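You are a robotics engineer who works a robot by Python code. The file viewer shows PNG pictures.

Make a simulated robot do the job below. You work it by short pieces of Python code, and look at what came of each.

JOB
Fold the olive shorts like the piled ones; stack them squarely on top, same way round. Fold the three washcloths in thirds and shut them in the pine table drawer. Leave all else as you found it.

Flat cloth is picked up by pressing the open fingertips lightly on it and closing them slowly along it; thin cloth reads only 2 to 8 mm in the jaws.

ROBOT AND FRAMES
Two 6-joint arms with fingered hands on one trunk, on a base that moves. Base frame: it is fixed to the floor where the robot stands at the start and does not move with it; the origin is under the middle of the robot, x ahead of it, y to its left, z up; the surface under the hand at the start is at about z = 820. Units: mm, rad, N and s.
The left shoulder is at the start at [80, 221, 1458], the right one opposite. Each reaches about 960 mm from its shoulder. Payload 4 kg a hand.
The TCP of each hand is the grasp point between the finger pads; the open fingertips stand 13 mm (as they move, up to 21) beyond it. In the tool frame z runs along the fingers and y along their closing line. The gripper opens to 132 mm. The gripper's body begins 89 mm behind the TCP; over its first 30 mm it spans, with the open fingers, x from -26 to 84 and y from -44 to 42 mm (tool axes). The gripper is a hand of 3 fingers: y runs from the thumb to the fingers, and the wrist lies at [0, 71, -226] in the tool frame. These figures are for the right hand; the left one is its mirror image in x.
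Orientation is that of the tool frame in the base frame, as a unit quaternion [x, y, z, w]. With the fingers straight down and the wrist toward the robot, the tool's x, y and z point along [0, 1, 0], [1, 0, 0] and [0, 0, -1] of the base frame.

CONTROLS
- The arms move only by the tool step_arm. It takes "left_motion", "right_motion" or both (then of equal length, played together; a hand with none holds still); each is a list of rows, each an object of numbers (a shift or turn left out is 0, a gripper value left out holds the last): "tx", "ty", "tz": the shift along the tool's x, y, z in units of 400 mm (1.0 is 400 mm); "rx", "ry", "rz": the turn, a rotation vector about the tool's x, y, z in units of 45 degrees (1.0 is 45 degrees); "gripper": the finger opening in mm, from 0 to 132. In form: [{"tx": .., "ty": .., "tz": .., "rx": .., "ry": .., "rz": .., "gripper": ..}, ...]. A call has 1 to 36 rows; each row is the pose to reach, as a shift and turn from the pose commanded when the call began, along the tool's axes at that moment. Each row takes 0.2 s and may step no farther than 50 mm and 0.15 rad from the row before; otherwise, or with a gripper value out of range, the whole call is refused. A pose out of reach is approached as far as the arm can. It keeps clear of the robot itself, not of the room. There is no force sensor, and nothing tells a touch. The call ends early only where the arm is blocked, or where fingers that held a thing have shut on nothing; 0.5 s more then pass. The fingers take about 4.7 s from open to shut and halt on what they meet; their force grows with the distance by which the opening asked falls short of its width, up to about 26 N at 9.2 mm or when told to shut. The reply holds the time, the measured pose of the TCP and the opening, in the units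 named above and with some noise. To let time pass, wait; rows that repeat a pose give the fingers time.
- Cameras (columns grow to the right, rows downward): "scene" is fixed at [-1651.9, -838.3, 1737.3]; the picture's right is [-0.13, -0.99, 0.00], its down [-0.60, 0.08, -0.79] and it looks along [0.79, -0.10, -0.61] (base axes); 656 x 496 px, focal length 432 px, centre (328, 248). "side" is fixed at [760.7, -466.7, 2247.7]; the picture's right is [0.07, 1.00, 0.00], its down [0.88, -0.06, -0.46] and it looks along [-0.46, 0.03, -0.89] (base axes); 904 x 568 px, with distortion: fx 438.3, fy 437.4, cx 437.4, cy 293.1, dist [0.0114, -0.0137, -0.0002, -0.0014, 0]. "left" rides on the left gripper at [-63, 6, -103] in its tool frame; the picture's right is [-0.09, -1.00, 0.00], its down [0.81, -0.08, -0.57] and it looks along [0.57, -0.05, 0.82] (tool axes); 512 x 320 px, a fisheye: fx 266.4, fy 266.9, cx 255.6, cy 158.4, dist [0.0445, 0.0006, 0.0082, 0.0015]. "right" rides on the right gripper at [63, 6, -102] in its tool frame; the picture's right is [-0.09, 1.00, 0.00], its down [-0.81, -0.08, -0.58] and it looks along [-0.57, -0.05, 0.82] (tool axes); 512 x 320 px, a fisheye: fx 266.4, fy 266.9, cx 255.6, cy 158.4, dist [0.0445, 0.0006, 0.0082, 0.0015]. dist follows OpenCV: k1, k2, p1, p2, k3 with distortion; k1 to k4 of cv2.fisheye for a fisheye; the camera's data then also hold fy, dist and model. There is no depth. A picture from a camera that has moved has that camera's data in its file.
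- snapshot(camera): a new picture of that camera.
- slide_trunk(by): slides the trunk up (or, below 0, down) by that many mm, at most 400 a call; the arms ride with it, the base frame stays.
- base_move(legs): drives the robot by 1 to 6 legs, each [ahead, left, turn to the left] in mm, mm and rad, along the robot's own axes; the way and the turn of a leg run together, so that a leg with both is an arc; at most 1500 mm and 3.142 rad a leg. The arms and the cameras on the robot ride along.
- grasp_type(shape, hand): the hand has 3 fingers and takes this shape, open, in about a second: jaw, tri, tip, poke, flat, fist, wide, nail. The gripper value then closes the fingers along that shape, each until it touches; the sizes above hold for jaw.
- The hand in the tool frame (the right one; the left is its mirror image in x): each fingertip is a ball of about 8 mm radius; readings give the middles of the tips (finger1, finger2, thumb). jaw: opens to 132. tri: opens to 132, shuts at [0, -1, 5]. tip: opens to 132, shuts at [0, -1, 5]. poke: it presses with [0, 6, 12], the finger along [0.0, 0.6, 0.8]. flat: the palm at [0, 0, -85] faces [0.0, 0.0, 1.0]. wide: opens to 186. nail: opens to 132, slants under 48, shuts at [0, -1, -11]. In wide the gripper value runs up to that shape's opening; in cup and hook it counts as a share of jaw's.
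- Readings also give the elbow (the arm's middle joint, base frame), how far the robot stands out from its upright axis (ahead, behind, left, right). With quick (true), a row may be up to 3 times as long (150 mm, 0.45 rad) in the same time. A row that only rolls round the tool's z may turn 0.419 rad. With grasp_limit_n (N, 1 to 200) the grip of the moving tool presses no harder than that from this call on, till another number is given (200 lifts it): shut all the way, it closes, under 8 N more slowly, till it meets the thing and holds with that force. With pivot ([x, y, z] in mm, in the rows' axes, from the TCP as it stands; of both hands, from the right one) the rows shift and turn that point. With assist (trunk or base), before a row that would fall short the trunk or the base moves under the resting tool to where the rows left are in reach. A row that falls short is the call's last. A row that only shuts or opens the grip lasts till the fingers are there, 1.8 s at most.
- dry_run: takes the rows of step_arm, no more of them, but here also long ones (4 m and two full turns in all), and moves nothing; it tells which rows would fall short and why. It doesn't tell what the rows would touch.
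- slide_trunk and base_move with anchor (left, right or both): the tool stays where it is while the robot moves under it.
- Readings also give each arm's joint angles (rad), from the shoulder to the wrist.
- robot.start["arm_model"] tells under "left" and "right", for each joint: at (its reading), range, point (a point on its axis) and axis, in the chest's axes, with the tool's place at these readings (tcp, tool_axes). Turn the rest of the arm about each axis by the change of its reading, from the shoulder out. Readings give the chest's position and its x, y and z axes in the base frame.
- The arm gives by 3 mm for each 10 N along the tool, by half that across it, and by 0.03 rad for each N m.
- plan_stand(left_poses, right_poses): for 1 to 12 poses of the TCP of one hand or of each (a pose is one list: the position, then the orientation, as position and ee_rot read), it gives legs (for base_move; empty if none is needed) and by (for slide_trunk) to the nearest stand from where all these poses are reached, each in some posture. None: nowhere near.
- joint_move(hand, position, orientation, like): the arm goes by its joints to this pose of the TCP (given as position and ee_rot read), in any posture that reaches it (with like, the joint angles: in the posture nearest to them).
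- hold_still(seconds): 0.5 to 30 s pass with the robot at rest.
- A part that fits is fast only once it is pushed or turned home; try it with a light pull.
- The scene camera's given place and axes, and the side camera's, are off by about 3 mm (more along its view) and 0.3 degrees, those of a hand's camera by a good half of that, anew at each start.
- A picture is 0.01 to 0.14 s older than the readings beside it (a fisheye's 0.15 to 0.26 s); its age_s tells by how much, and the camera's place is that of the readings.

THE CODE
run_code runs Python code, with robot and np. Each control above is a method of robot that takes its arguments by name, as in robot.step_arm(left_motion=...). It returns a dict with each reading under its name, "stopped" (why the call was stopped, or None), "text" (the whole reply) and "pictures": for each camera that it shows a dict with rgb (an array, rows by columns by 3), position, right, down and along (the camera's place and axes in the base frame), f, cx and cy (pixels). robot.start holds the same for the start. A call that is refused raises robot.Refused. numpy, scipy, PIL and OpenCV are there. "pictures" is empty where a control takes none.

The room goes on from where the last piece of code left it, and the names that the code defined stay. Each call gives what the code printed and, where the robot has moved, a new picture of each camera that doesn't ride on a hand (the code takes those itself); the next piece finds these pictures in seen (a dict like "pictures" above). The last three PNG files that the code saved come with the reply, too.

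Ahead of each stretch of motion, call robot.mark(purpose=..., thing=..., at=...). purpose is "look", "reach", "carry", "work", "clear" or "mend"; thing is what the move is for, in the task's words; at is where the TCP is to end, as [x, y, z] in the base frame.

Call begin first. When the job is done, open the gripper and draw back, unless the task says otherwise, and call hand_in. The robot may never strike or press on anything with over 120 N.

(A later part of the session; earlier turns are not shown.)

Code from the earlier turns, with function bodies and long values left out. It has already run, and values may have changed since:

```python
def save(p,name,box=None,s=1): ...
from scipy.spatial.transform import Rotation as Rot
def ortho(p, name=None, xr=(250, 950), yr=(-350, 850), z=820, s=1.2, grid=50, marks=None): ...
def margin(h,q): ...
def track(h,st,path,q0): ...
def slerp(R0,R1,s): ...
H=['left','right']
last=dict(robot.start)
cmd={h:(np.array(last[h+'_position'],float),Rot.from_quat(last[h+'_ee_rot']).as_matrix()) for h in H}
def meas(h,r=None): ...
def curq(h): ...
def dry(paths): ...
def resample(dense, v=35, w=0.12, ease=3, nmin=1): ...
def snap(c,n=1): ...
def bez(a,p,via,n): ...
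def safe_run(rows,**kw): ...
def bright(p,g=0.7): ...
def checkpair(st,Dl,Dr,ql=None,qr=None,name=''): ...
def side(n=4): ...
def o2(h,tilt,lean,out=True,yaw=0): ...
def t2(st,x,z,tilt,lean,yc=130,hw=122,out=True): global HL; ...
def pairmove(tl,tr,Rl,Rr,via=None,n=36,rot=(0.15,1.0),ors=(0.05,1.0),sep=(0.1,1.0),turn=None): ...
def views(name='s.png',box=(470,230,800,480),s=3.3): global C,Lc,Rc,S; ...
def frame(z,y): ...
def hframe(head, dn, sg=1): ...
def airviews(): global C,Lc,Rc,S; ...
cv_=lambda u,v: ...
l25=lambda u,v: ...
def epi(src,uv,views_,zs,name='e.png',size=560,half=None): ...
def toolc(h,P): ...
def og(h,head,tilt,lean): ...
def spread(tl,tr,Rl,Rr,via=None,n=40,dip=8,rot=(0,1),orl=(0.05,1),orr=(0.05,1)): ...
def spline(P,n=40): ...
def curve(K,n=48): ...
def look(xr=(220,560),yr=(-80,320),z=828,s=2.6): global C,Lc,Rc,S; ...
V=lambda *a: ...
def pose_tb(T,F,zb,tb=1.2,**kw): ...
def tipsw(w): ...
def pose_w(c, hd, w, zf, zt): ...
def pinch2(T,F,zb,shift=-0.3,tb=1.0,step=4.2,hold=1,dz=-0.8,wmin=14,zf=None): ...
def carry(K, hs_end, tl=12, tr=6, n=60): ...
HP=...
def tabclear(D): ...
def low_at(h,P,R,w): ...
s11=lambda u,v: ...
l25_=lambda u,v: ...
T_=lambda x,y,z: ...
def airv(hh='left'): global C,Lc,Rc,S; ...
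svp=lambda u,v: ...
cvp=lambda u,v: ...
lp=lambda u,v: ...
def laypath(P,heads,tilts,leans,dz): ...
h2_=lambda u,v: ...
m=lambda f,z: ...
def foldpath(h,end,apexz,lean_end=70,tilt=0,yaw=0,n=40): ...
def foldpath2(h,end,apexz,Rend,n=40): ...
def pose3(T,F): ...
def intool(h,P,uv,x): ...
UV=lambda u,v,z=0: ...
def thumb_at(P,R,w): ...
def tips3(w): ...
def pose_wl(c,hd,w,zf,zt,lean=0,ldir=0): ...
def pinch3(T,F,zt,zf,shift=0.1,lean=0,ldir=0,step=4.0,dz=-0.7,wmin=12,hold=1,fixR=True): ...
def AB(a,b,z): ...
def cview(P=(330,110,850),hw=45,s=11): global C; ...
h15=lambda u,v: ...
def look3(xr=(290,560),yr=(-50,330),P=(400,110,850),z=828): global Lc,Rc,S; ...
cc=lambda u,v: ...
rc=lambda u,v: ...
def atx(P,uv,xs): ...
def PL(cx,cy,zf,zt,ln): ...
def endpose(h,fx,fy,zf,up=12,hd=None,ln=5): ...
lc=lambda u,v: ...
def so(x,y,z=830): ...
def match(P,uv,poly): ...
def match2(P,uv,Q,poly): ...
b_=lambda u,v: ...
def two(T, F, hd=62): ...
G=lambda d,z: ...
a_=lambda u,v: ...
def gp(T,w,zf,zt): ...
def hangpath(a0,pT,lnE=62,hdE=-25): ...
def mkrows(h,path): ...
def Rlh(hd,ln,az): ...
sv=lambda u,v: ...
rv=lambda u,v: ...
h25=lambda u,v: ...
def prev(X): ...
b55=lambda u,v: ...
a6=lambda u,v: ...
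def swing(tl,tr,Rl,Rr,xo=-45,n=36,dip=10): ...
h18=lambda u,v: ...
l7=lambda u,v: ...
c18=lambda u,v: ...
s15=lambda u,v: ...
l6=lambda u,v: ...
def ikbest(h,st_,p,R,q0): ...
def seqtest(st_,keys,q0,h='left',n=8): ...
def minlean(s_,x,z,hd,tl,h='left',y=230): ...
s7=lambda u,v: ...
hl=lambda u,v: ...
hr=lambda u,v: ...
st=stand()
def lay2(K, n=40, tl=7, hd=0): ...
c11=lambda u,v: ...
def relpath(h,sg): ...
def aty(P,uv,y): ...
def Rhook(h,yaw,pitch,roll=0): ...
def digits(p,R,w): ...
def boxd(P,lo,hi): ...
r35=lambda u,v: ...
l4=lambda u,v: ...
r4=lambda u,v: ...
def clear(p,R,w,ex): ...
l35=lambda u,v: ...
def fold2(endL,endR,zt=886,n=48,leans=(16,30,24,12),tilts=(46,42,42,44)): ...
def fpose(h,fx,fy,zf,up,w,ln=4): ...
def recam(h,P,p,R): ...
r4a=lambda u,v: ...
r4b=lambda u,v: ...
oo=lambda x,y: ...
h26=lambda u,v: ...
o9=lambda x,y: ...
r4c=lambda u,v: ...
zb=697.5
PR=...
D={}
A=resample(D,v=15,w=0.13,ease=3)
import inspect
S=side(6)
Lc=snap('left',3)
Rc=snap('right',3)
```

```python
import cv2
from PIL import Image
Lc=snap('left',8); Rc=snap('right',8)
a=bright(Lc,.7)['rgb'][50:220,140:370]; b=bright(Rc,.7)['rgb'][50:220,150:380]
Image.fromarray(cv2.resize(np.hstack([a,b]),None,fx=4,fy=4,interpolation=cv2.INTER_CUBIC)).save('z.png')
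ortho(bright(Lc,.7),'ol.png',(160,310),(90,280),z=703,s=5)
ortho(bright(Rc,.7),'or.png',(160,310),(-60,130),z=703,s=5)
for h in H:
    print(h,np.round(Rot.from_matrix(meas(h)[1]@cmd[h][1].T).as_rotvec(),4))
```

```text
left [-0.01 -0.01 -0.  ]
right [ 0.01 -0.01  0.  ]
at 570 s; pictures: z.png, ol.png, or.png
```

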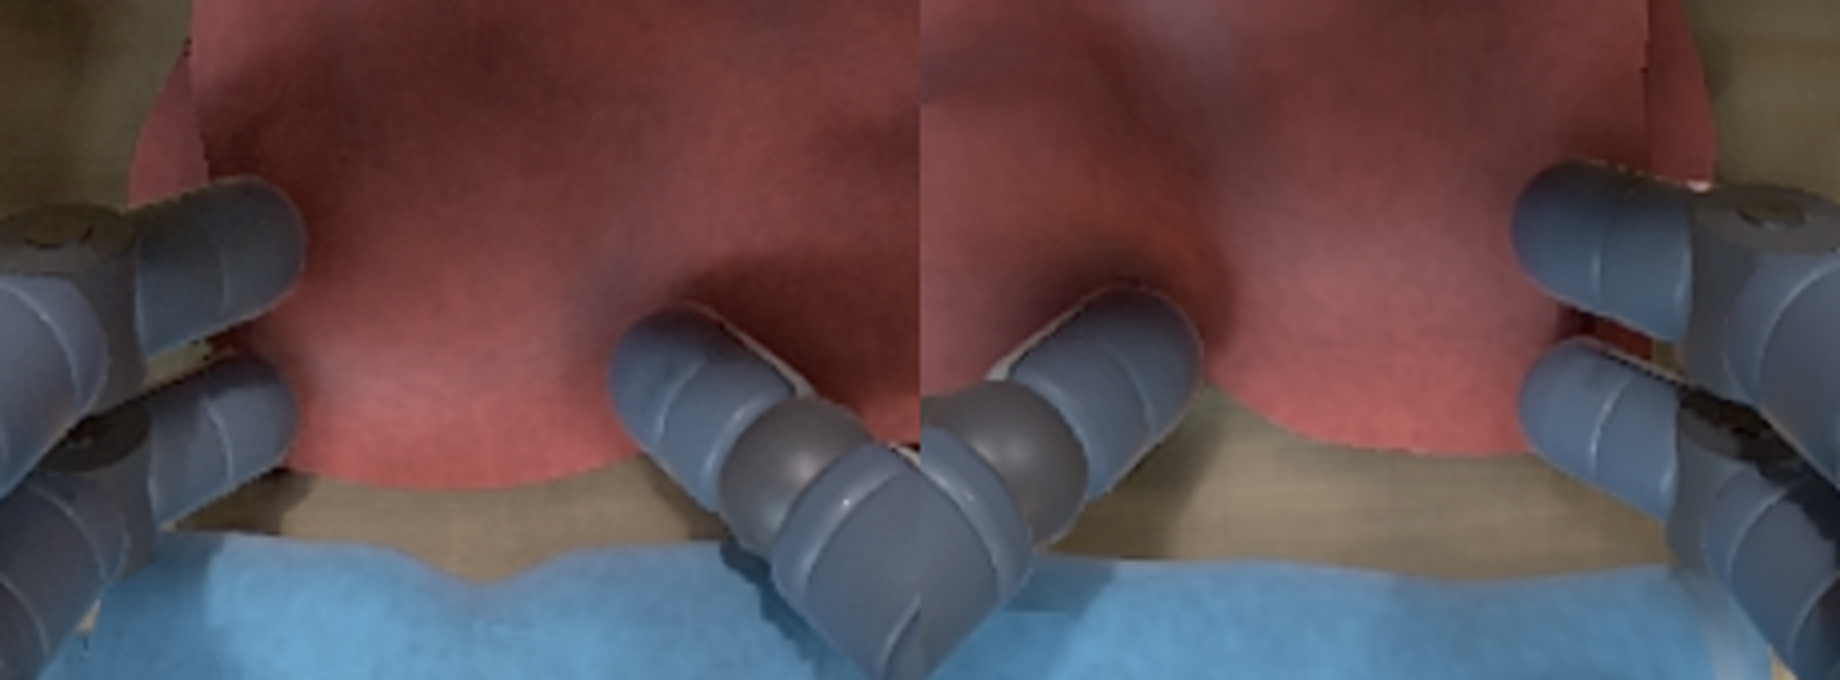

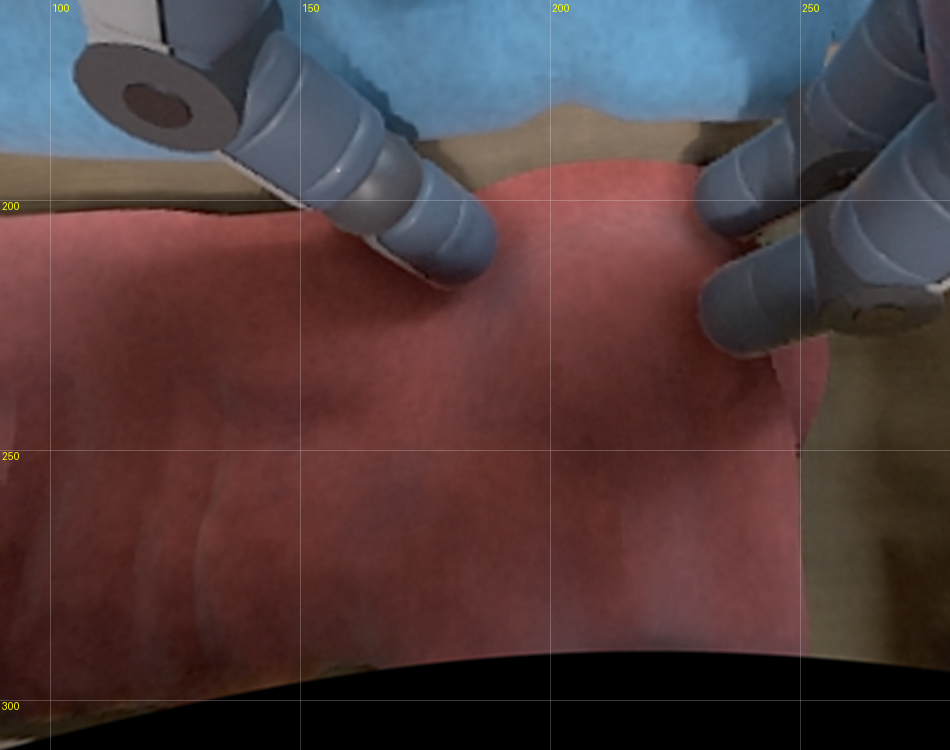

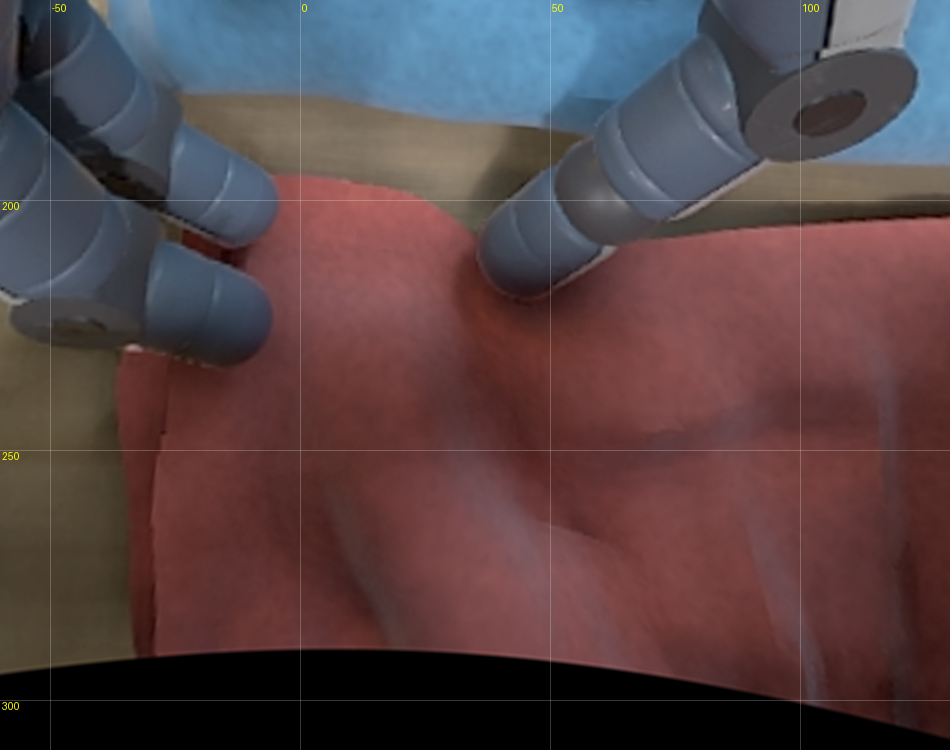

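```python
rows={h:[(p+V(0.8 if h=='right' else 0,0,2.7),R,g) for p,R,g in PR[h][1]] for h in H}
ok=safe_run(rows)
Lc=snap('left',4); Rc=snap('right',4)
save(np.hstack([bright(Lc,.75)['rgb'],bright(Rc,.75)['rgb']]),'l.png',None,1.8)
```

```text
t 573.0 stopped: None stand [-251.1  111.     0.  1475. ]
  left [206.2 203.1 714.2] dev [-0.58 -0.81  1.65] ang 0.004 w 11.5 q [-0.45 -0.13  1.24  0.42 -0.49  1.39] tips [[-12.5, 9.3, 3.9], [12.7, 11.3, 3.5], [0.8, -7.2, -0.2]]
  right [207.5  18.5 715.4] dev [ 0.42 -0.49  2.85] ang 0.002 w 2.5 q [-0.43 -0.14  1.25  0.43 -0.5   1.38] tips [[12.0, 3.2, 2.2], [-11.6, 3.7, 2.2], [-0.3, 0.0, -0.9]]
at 573 s; pictures: scene, side, l.png
```

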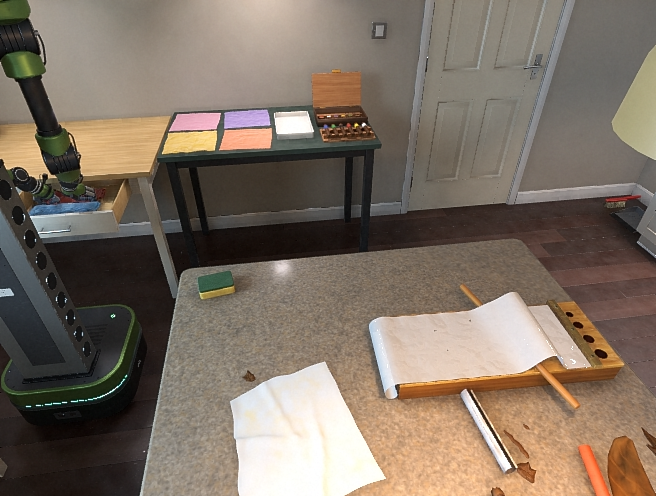

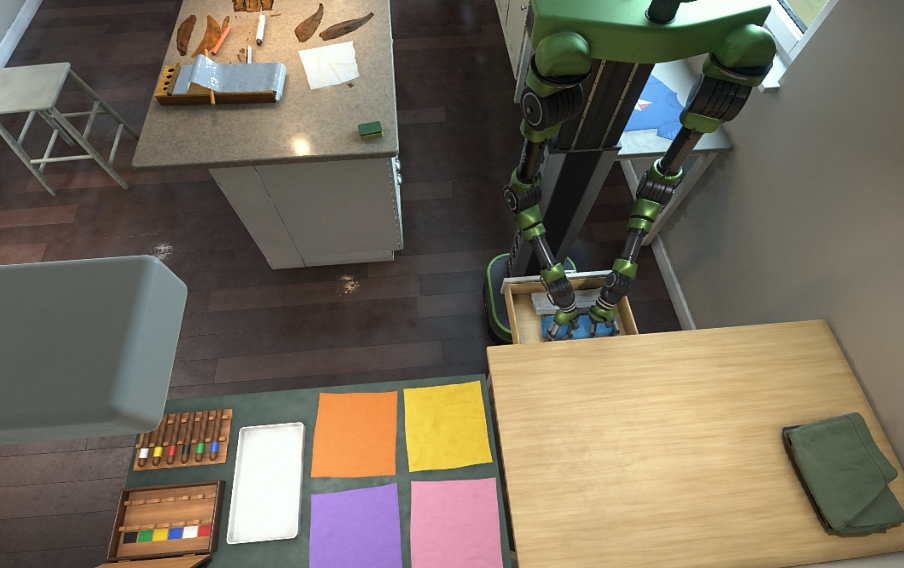

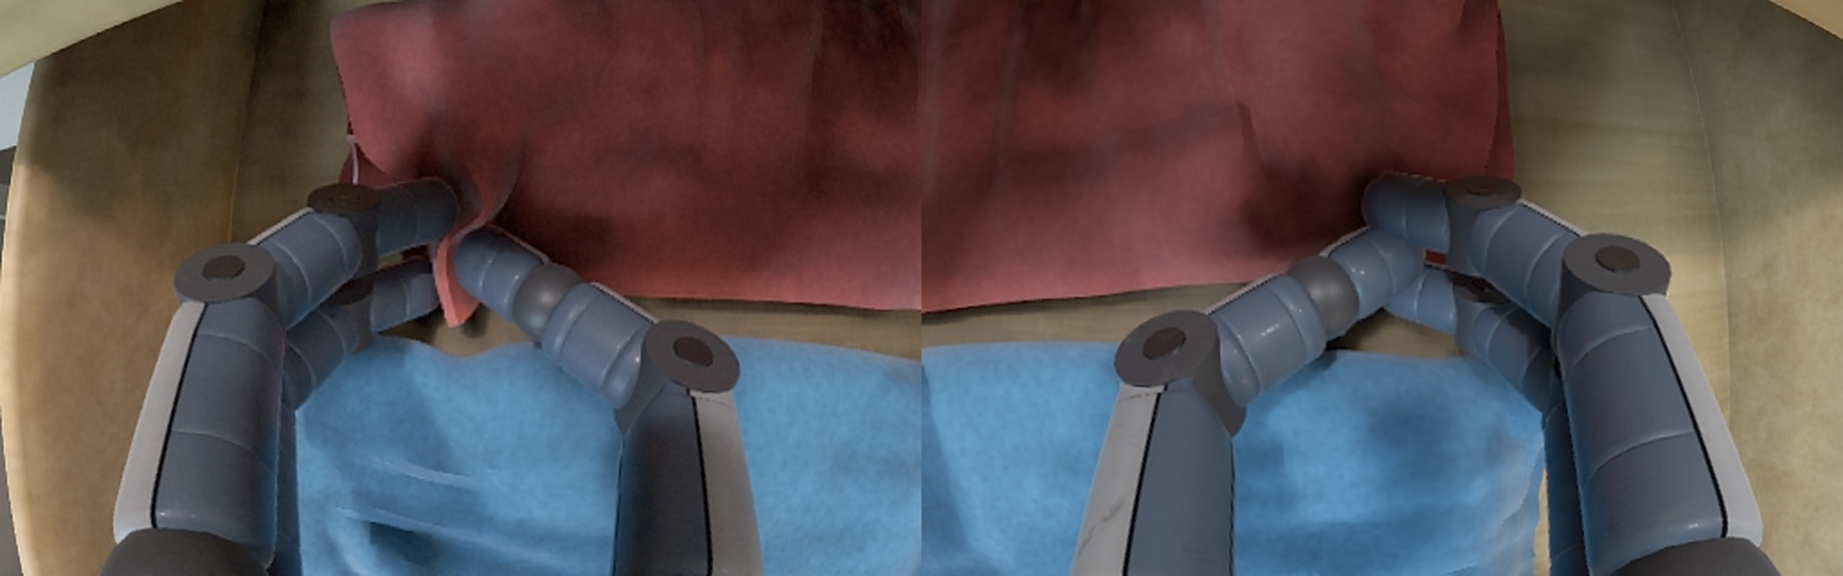

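```python
Rc=snap('right',8); Lc=snap('left',8)
a=bright(Lc,.7)['rgb'][50:220,140:370]; b=bright(Rc,.7)['rgb'][50:220,150:380]
Image.fromarray(cv2.resize(np.hstack([a,b]),None,fx=4,fy=4,interpolation=cv2.INTER_CUBIC)).save('z.png')
ortho(bright(Rc,.7),'or.png',(160,310),(-60,130),z=703,s=5)
ortho(bright(Lc,.7),'ol.png',(160,310),(-60,130),z=703,s=5)
```

```text
at 573 s; pictures: z.png, or.png, ol.png
```

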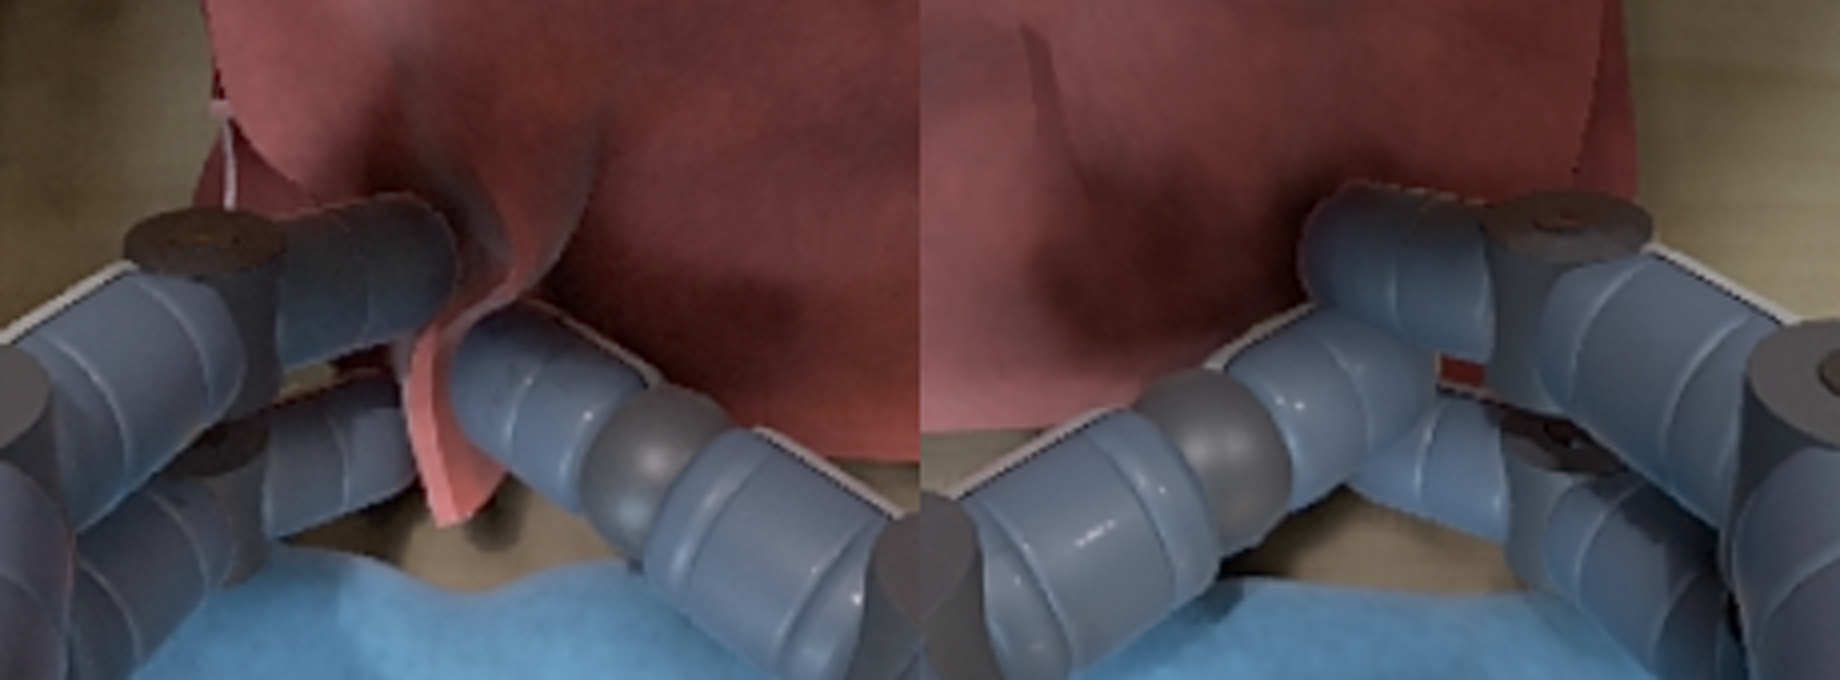

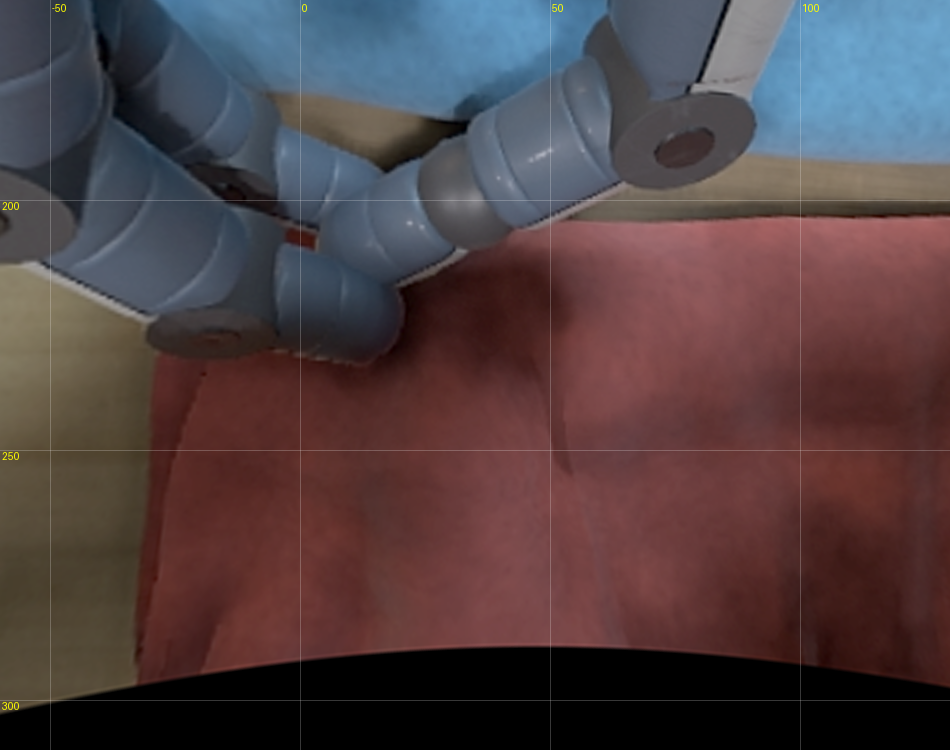

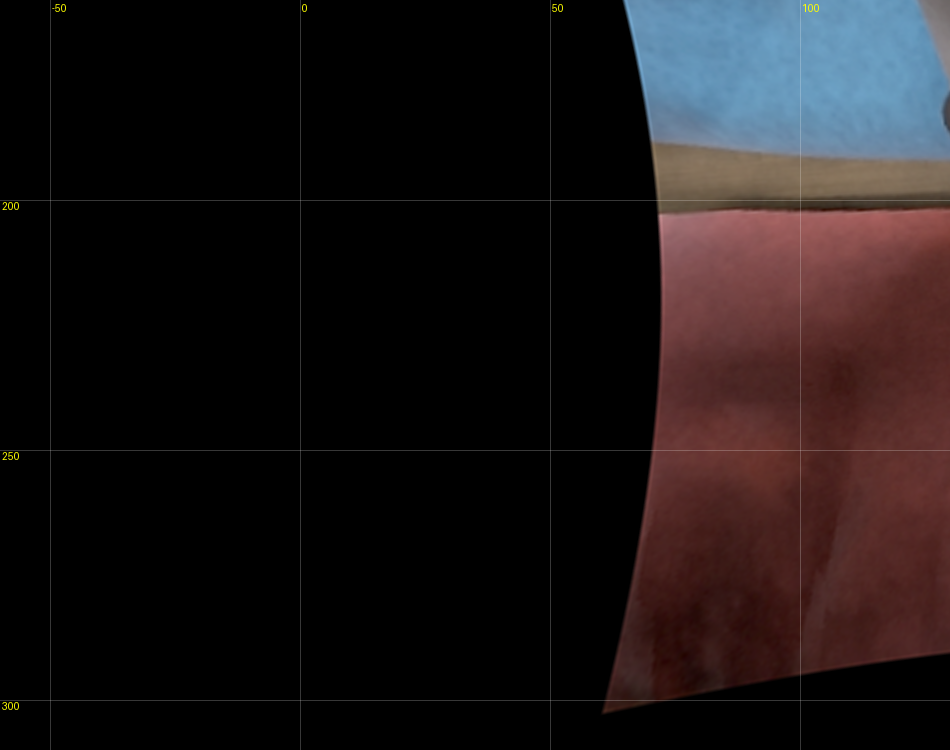

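```python
f0,cl=pinch3((214.5,43),(213.5,-10),700.6,700.6,lean=36)
p0,R0=cmd['right']
rows=[(p0+V(-1,0,7),R0,6.),(p0+V(0,0,14),slerp(R0,f0[1],.3),14.),(p0+V(2,0,18),slerp(R0,f0[1],.6),22.),(f0[0]+V(-3,0,18),f0[1],30.),(f0[0]+V(-1,0,17),f0[1],f0[2]),(f0[0]+V(0,0,15),f0[1],f0[2])]
print(tabclear({'left':[(cmd['left'][0],cmd['left'][1],None)],'right':rows+[f0]+cl}))
ok=safe_run({'right':rows})
Rc=snap('right',6)
save(bright(Rc,.7)['rgb'],'l.png',None,2)
ortho(bright(Rc,.7),'or.png',(160,310),(-60,130),z=705,s=5)
```

```text
(np.float64(3.2), np.float64(80.4))
t 574.6 stopped: None stand [-251.1  111.1    0.  1475. ]
  left [206.5 203.2 714.1] dev [-0.28 -0.71  1.55] ang 0.004 w 11.5 q [-0.45 -0.14  1.24  0.42 -0.49  1.39] tips [[-12.5, 9.3, 3.9], [12.7, 11.3, 3.5], [0.8, -7.2, -0.2]]
  right [211.7  16.6 730.8] dev [ 0.11 -0.21  0.39] ang 0.005 w 36.4 q [-0.33 -0.18  1.32  0.74 -0.55  1.11] tips [[11.9, 26.0, 4.5], [-12.1, 26.0, 4.9], [0.3, -27.2, 4.4]]
at 575 s; pictures: scene, side, l.png, or.png
```

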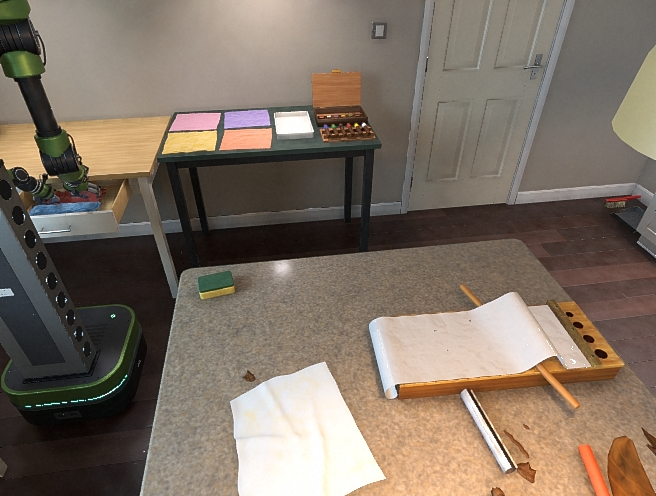

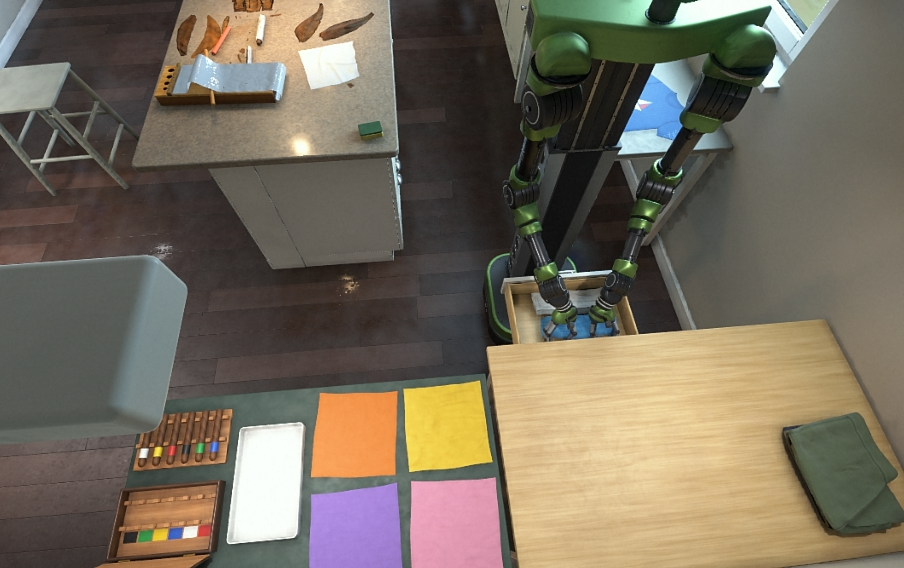

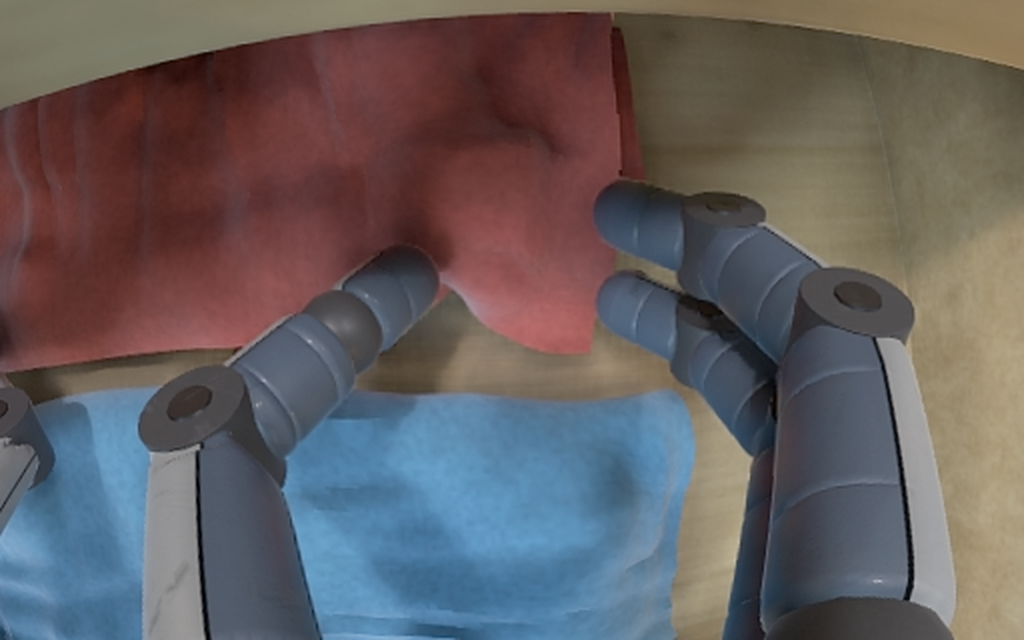

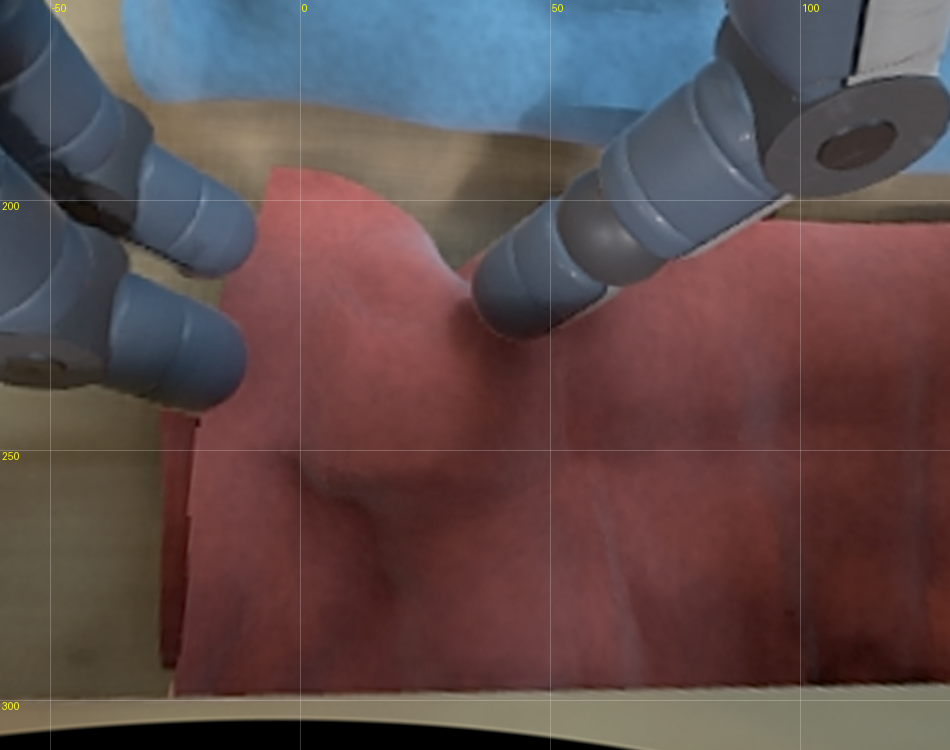

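```python
print(HP)
for ln in (36,39,42,45):
    f0,cl=pinch3((219,46),(213.5,-3),701.5,700.6,lean=ln,shift=-0.35)
    d={'left':[f0],'right':[f0]+cl}
    sg=1
    m=min(np.hypot(max(234-P[0],0),max(P[2]-820,794-P[2],0)) for p,R,_ in [f0]+cl for P in [p+R@V(x,y,z) for x,z in HP for y in (-20,20)] if abs(P[2]-p[2])>25)
    print(ln,round(m,1),np.round(f0[0],1),f0[2],np.round(cl[-1][0],1),clear(f0[0],f0[1],f0[2],234)['slab'])
    for p,R,w in (f0,cl[-4]): print('   ',np.round([p+R@t for t in tips3(max(w,12))],1).tolist())
```

```text
[[  21.    5.]
 [  28.  -45.]
 [  28.  -89.]
 [  56.  -89.]
 [  84.  -89.]
 [  84. -119.]
 [  45. -226.]
 [ -21.    5.]
 [ -28.  -89.]
 [ -28. -119.]
 [ -50. -226.]]
36 4.9 [214.1  22.  715.6] 32.80770730829005 [215.9  29.1 713.4] [37.8, 61.7, 49.4]
    [[223.8, -2.9, 722.5], [204.2, -2.8, 708.6], [218.5, 45.9, 709.5]]
    [[226.0, 15.6, 721.5], [206.3, 14.0, 707.9], [217.9, 42.7, 708.8]]
39 5.8 [213.9  22.  715.7] 32.80770730829005 [215.8  29.1 713.6] [40.1, 64.0, 53.3]
    [[223.4, -2.7, 723.5], [204.6, -3.0, 708.6], [218.5, 45.8, 709.5]]
    [[225.7, 15.9, 722.4], [206.7, 13.7, 707.9], [217.9, 42.7, 708.8]]
42 10.4 [213.8  22.  715.8] 32.80770730829005 [215.7  29.1 713.7] [42.2, 66.1, 56.6]
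    [[223.1, -2.5, 724.4], [205.1, -3.2, 708.6], [218.4, 45.8, 709.5]]
    [[225.4, 16.2, 723.2], [207.2, 13.5, 707.9], [217.8, 42.6, 708.8]]
45 16.1 [213.6  22.  715.9] 32.80770730829005 [215.6  29.1 713.9] [44.3, 68.1, 59.6]
    [[222.7, -2.3, 725.3], [205.5, -3.3, 708.6], [218.4, 45.8, 709.5]]
    [[225.1, 16.6, 724.1], [207.6, 13.3, 707.9], [217.8, 42.6, 708.8]]
at 575 s; pictures: none, as the robot has not moved
```

```python
f0,cl=pinch3((220,46),(213.5,-3),702,700.8,lean=43,shift=-0.35)
p0,R0=cmd['right']
rows=[(p0+(f0[0]-p0)*V(.5,.5,0.05),slerp(R0,f0[1],.45),None),(f0[0]+V(0,0,10),slerp(R0,f0[1],.9),f0[2]),(f0[0]+V(0,0,4),f0[1],None),f0,f0]
ok=safe_run({'right':rows})
Rc=snap('right',6)
save(bright(Rc,.7)['rgb'],'l.png',None,2)
ortho(bright(Rc,.7),'or.png',(160,310),(-60,130),z=705,s=5)
```

```text
t 576.2 stopped: None stand [-251.1  111.     0.  1475.1]
  left [206.3 203.1 714.2] dev [-0.48 -0.81  1.65] ang 0.004 w 11.5 q [-0.45 -0.13  1.24  0.42 -0.49  1.39] tips [[-12.5, 9.3, 3.9], [12.7, 11.3, 3.5], [0.8, -7.2, -0.2]]
  right [215.4  21.5 719.1] dev [ 1.19 -0.55  2.88] ang 0.004 w 32.5 q [-0.44 -0.16  1.2   0.73 -0.26  1.18] tips [[11.9, 24.5, 5.1], [-12.0, 24.3, 5.3], [0.0, -24.6, 3.0]]
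at 576 s; pictures: scene, side, l.png, or.png
```

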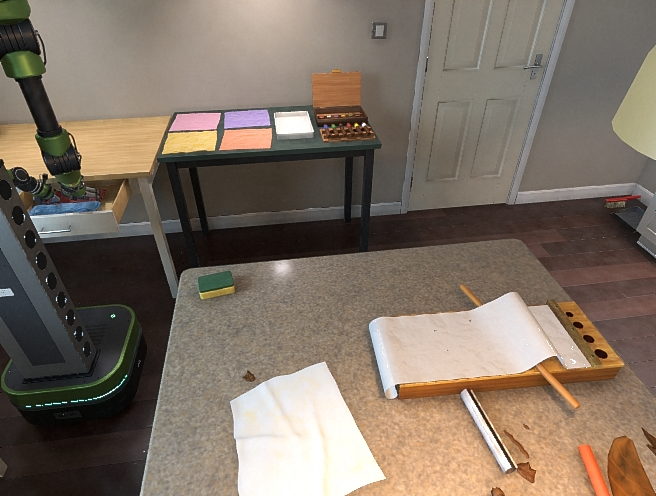

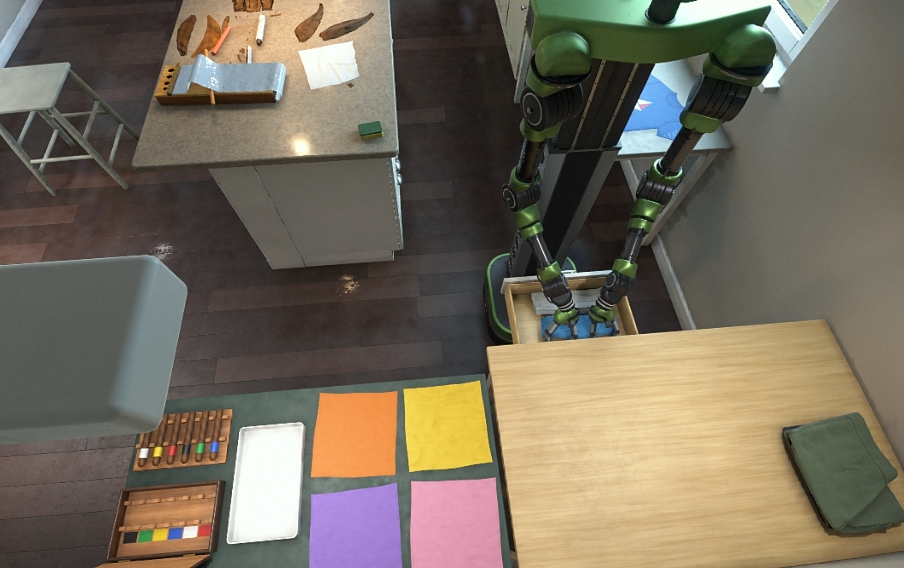

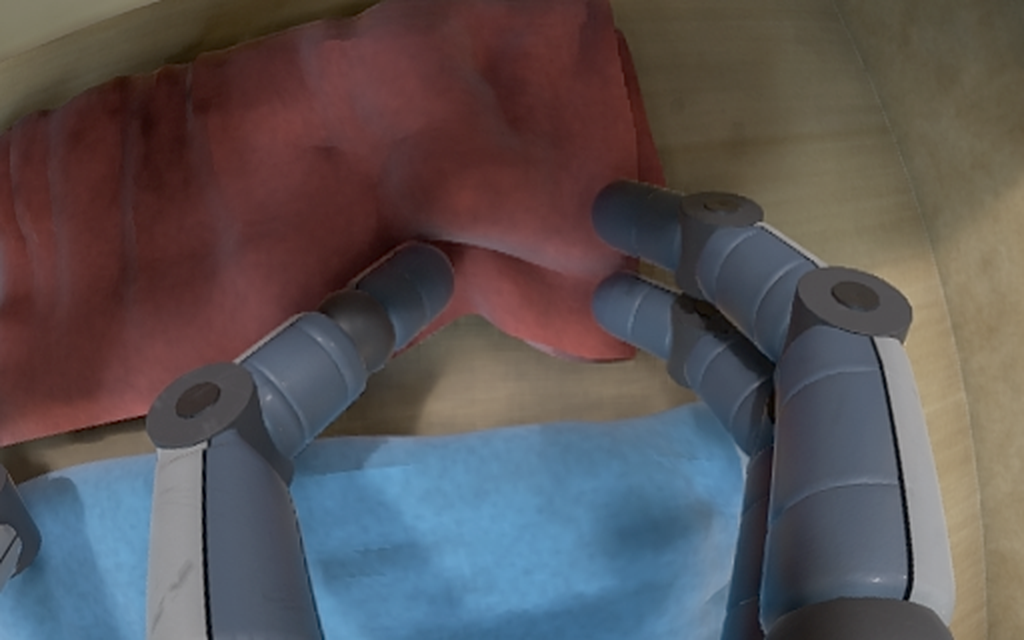

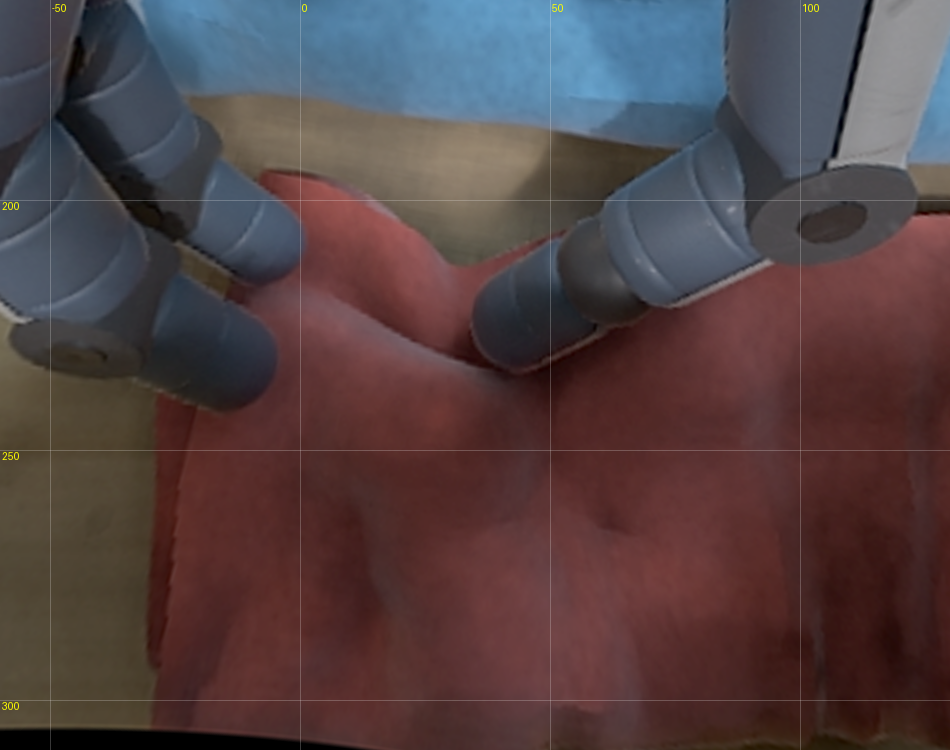

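```python
f1,cl=pinch3((220.5,46),(214,-3),703.8,700.4,lean=43,shift=-0.35,dz=-0.4)
ok=safe_run({'right':[f1]+cl})
Rc=snap('right',6); Lc=snap('left',3)
save(np.hstack([bright(Lc,.75)['rgb'],bright(Rc,.75)['rgb']]),'l.png',None,1.8)
```

```text
t 578.9 stopped: None stand [-251.1  111.     0.  1475. ]
  left [206.4 203.1 714.2] dev [-0.38 -0.81  1.65] ang 0.004 w 11.5 q [-0.45 -0.13  1.24  0.42 -0.49  1.39] tips [[-12.5, 9.3, 3.9], [12.7, 11.3, 3.5], [0.8, -7.2, -0.2]]
  right [216.8  28.5 716.3] dev [-0.02 -0.54  1.07] ang 0.004 w 13.7 q [-0.49 -0.13  1.18  0.39 -0.25  1.51] tips [[11.9, 8.6, 3.3], [-11.6, 11.8, 2.8], [-0.2, -8.7, 0.0]]
at 579 s; pictures: scene, side, l.png
```

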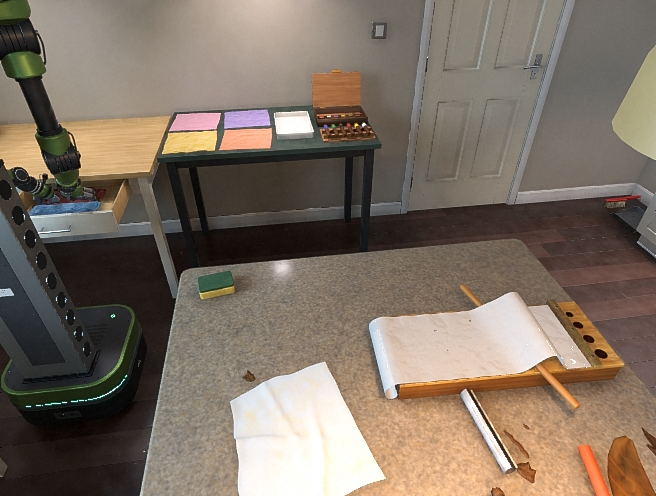

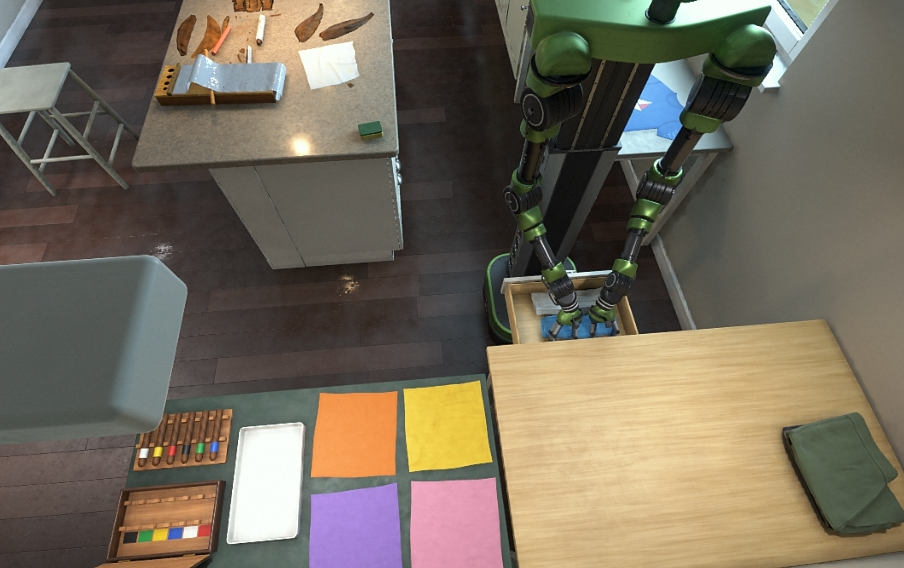

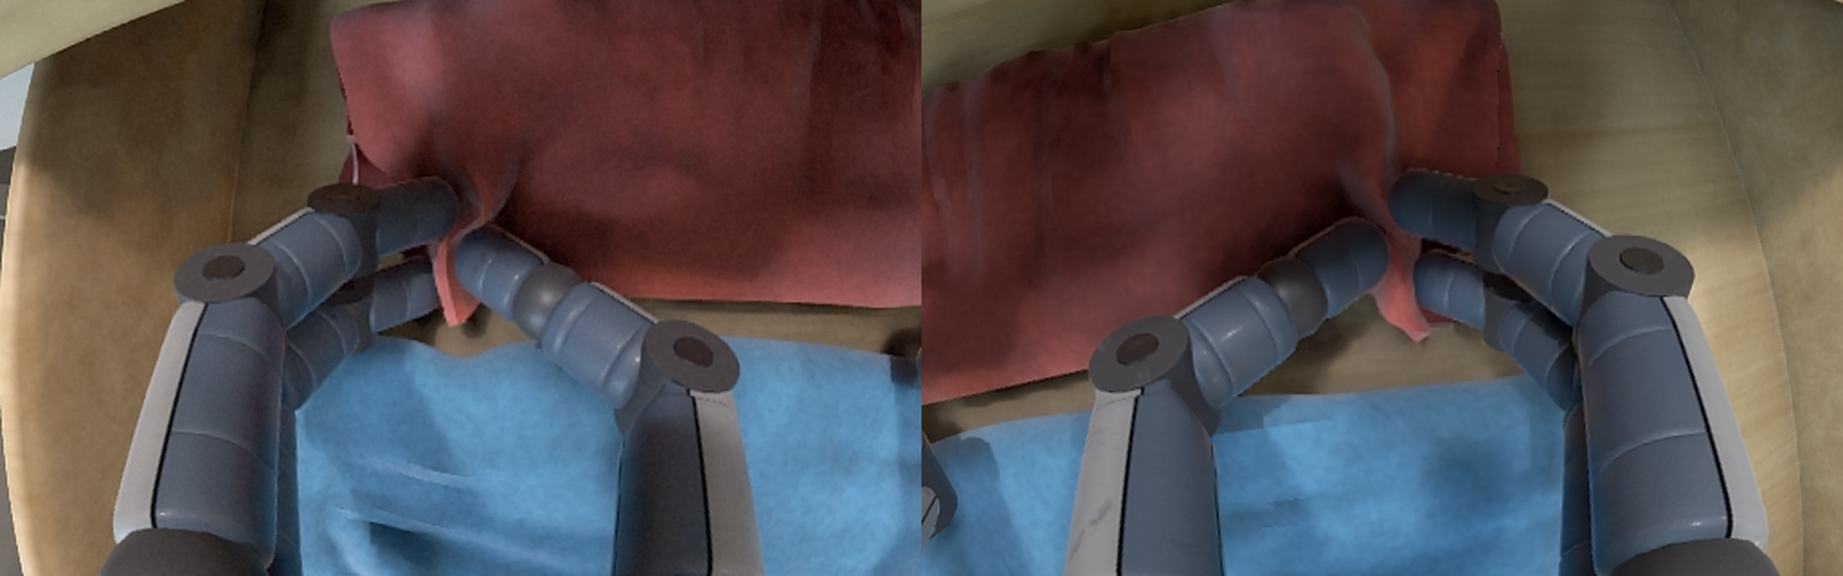

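```python
def findog(h,R):
    from scipy.optimize import least_squares
    r=least_squares(lambda a:Rot.from_matrix(og(h,*a)@R.T).as_rotvec(),[90,0,30]); return np.round(r.x,1)
for h in H: print(h,findog(h,cmd[h][1]),np.round(cmd[h][0],1))
print(st)
for ln in (15,25,35,45):
  for tl in (0,10,20):
    for z in (1025,):
        out=[]
        for h,sg in (('left',1),('right',-1)):
            D=[(cmd[h][0]+(V(200,90+sg*92,z)-cmd[h][0])*f,slerp(cmd[h][1],og(h,90,tl,ln),f),None) for f in np.linspace(0,1,15)]
            q,e=track(h,st,D,curq(h)); out.append((round(float(e.max()),3),np.round(margin(h,q[-1]),2)))
        print(ln,tl,z,out)
```

```text
left [ 79.6 -14.   37.3] [206.8 203.9 712.5]
right [ 86.9 -14.4  42.5] [216.8  29.  715.2]
(-251.1, 111.0, 0.003, 1474.9)
15 0 1025 [(0.0, array([1.62, 1.07, 0.37, 2.25, 0.35, 1.07])), (0.001, array([1.75, 1.05, 0.34, 2.19, 0.28, 1.16]))]
15 10 1025 [(0.0, array([1.74, 1.05, 0.39, 2.03, 0.37, 1.17])), (0.001, array([1.86, 1.04, 0.38, 1.97, 0.28, 1.24]))]
15 20 1025 [(0.0, array([1.85, 1.03, 0.44, 1.82, 0.36, 1.27])), (0.001, array([1.75, 1.03, 0.44, 1.77, 0.26, 1.33]))]
25 0 1025 [(0.0, array([1.58, 0.96, 0.3 , 2.3 , 0.53, 1.19])), (0.001, array([1.73, 0.93, 0.28, 2.23, 0.46, 1.29]))]
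25 10 1025 [(0.0, array([1.72, 0.94, 0.33, 2.06, 0.52, 1.33])), (0.001, array([1.86, 0.93, 0.32, 1.99, 0.42, 1.42]))]
25 20 1025 [(0.0, array([1.84, 0.94, 0.39, 1.82, 0.47, 1.46])), (0.001, array([1.74, 0.94, 0.39, 1.77, 0.36, 1.52]))]
35 0 1025 [(0.0, array([1.55, 0.85, 0.27, 2.34, 0.75, 1.31])), (0.001, array([1.71, 0.81, 0.24, 2.24, 0.67, 1.44]))]
35 10 1025 [(0.0, array([1.7 , 0.83, 0.3 , 2.06, 0.69, 1.5 ])), (0.001, array([1.86, 0.82, 0.29, 1.98, 0.58, 1.61]))]
35 20 1025 [(0.0, array([1.84, 0.85, 0.36, 1.81, 0.59, 1.66])), (0.001, array([1.73, 0.85, 0.36, 1.75, 0.46, 1.73]))]
45 0 1025 [(0.0, array([1.5 , 0.74, 0.27, 2.36, 0.99, 1.43])), (0.001, array([1.69, 0.71, 0.24, 2.22, 0.91, 1.61]))]
45 10 1025 [(0.0, array([1.68, 0.74, 0.3 , 2.02, 0.89, 1.71])), (0.001, array([1.86, 0.72, 0.29, 1.92, 0.75, 1.83]))]
45 20 1025 [(0.0, array([1.84, 0.77, 0.36, 1.76, 0.72, 1.9 ])), (0.001, array([1.71, 0.77, 0.37, 1.7 , 0.56, 1.97]))]
at 579 s; pictures: none, as the robot has not moved
```

```python
def lay3(K,n=40,hd=90,blend=3):
    # K: x,yc,z,lean,half spacing,tilt ; first key is the present state
    D={h:[] for h in H}; Cc_=curve(K,n); k0=Cc_[0]
    for i,(x,y,z,ln,hh,tl) in enumerate(Cc_):
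        f=min(1,i/(n/blend))
        for h,sg in (('left',1),('right',-1)):
            p=V(x,y+sg*hh,z); p0=V(k0[0],k0[1]+sg*k0[4],k0[2])
            R0=og(h,hd,k0[5],k0[3]); dR=slerp(cmd[h][1]@R0.T,np.eye(3),f)
            D[h].append((p+(cmd[h][0]-p0)*(1-f),dR@og(h,hd,tl,ln),None))
    return D
K=[(211.8,116.5,713.8,40,87.5,-14),(206,116.5,740,38,87.5,-11),(201,116,780,34,88,-6),(198,115,825,29,89,-2)]
D=lay3(K,30,blend=1)
print(tabclear(D),[min(min(clear(p,R,12,232)['slab']) for p,R,_ in D[h]) for h in H])
ql,qr,ok=checkpair(st,D['left'],D['right'])
if ok: safe_run(resample(D,v=18,w=0.08))
Rc=snap('right',4); Lc=snap('left',4)
save(np.hstack([bright(Lc,.75)['rgb'],bright(Rc,.75)['rgb']]),'l.png',None,1.8); cview((200,110,760))
```

```text
(np.float64(8.9), np.float64(70.9)) [13.1, 11.0]
 errL 0.000 errR 0.001 marL [1.42 0.86 0.82 2.18 1.08 1.61] marR [1.36 0.86 0.82 2.2  1.1  1.47] dist 119
t 581.2 stopped: None stand [-251.1  111.     0.  1475. ]
  left [198.1 203.9 824.4] dev [ 0.1 -0.1 -0.6] ang 0.004 w 11.2 q [-0.25 -0.28  1.72  0.69 -0.92  1.36] tips [[-12.7, 9.7, 3.0], [12.7, 10.5, 2.8], [0.0, -7.2, 0.7]]
  right [198.9  26.1 825. ] dev [0.9 0.1 0. ] ang 0.004 w 13.4 q [-0.27 -0.28  1.72  0.67 -0.91  1.39] tips [[11.9, 8.6, 3.3], [-11.6, 11.8, 2.8], [-0.1, -9.0, 1.2]]
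at 581 s; pictures: scene, side, l.png, c.png
```

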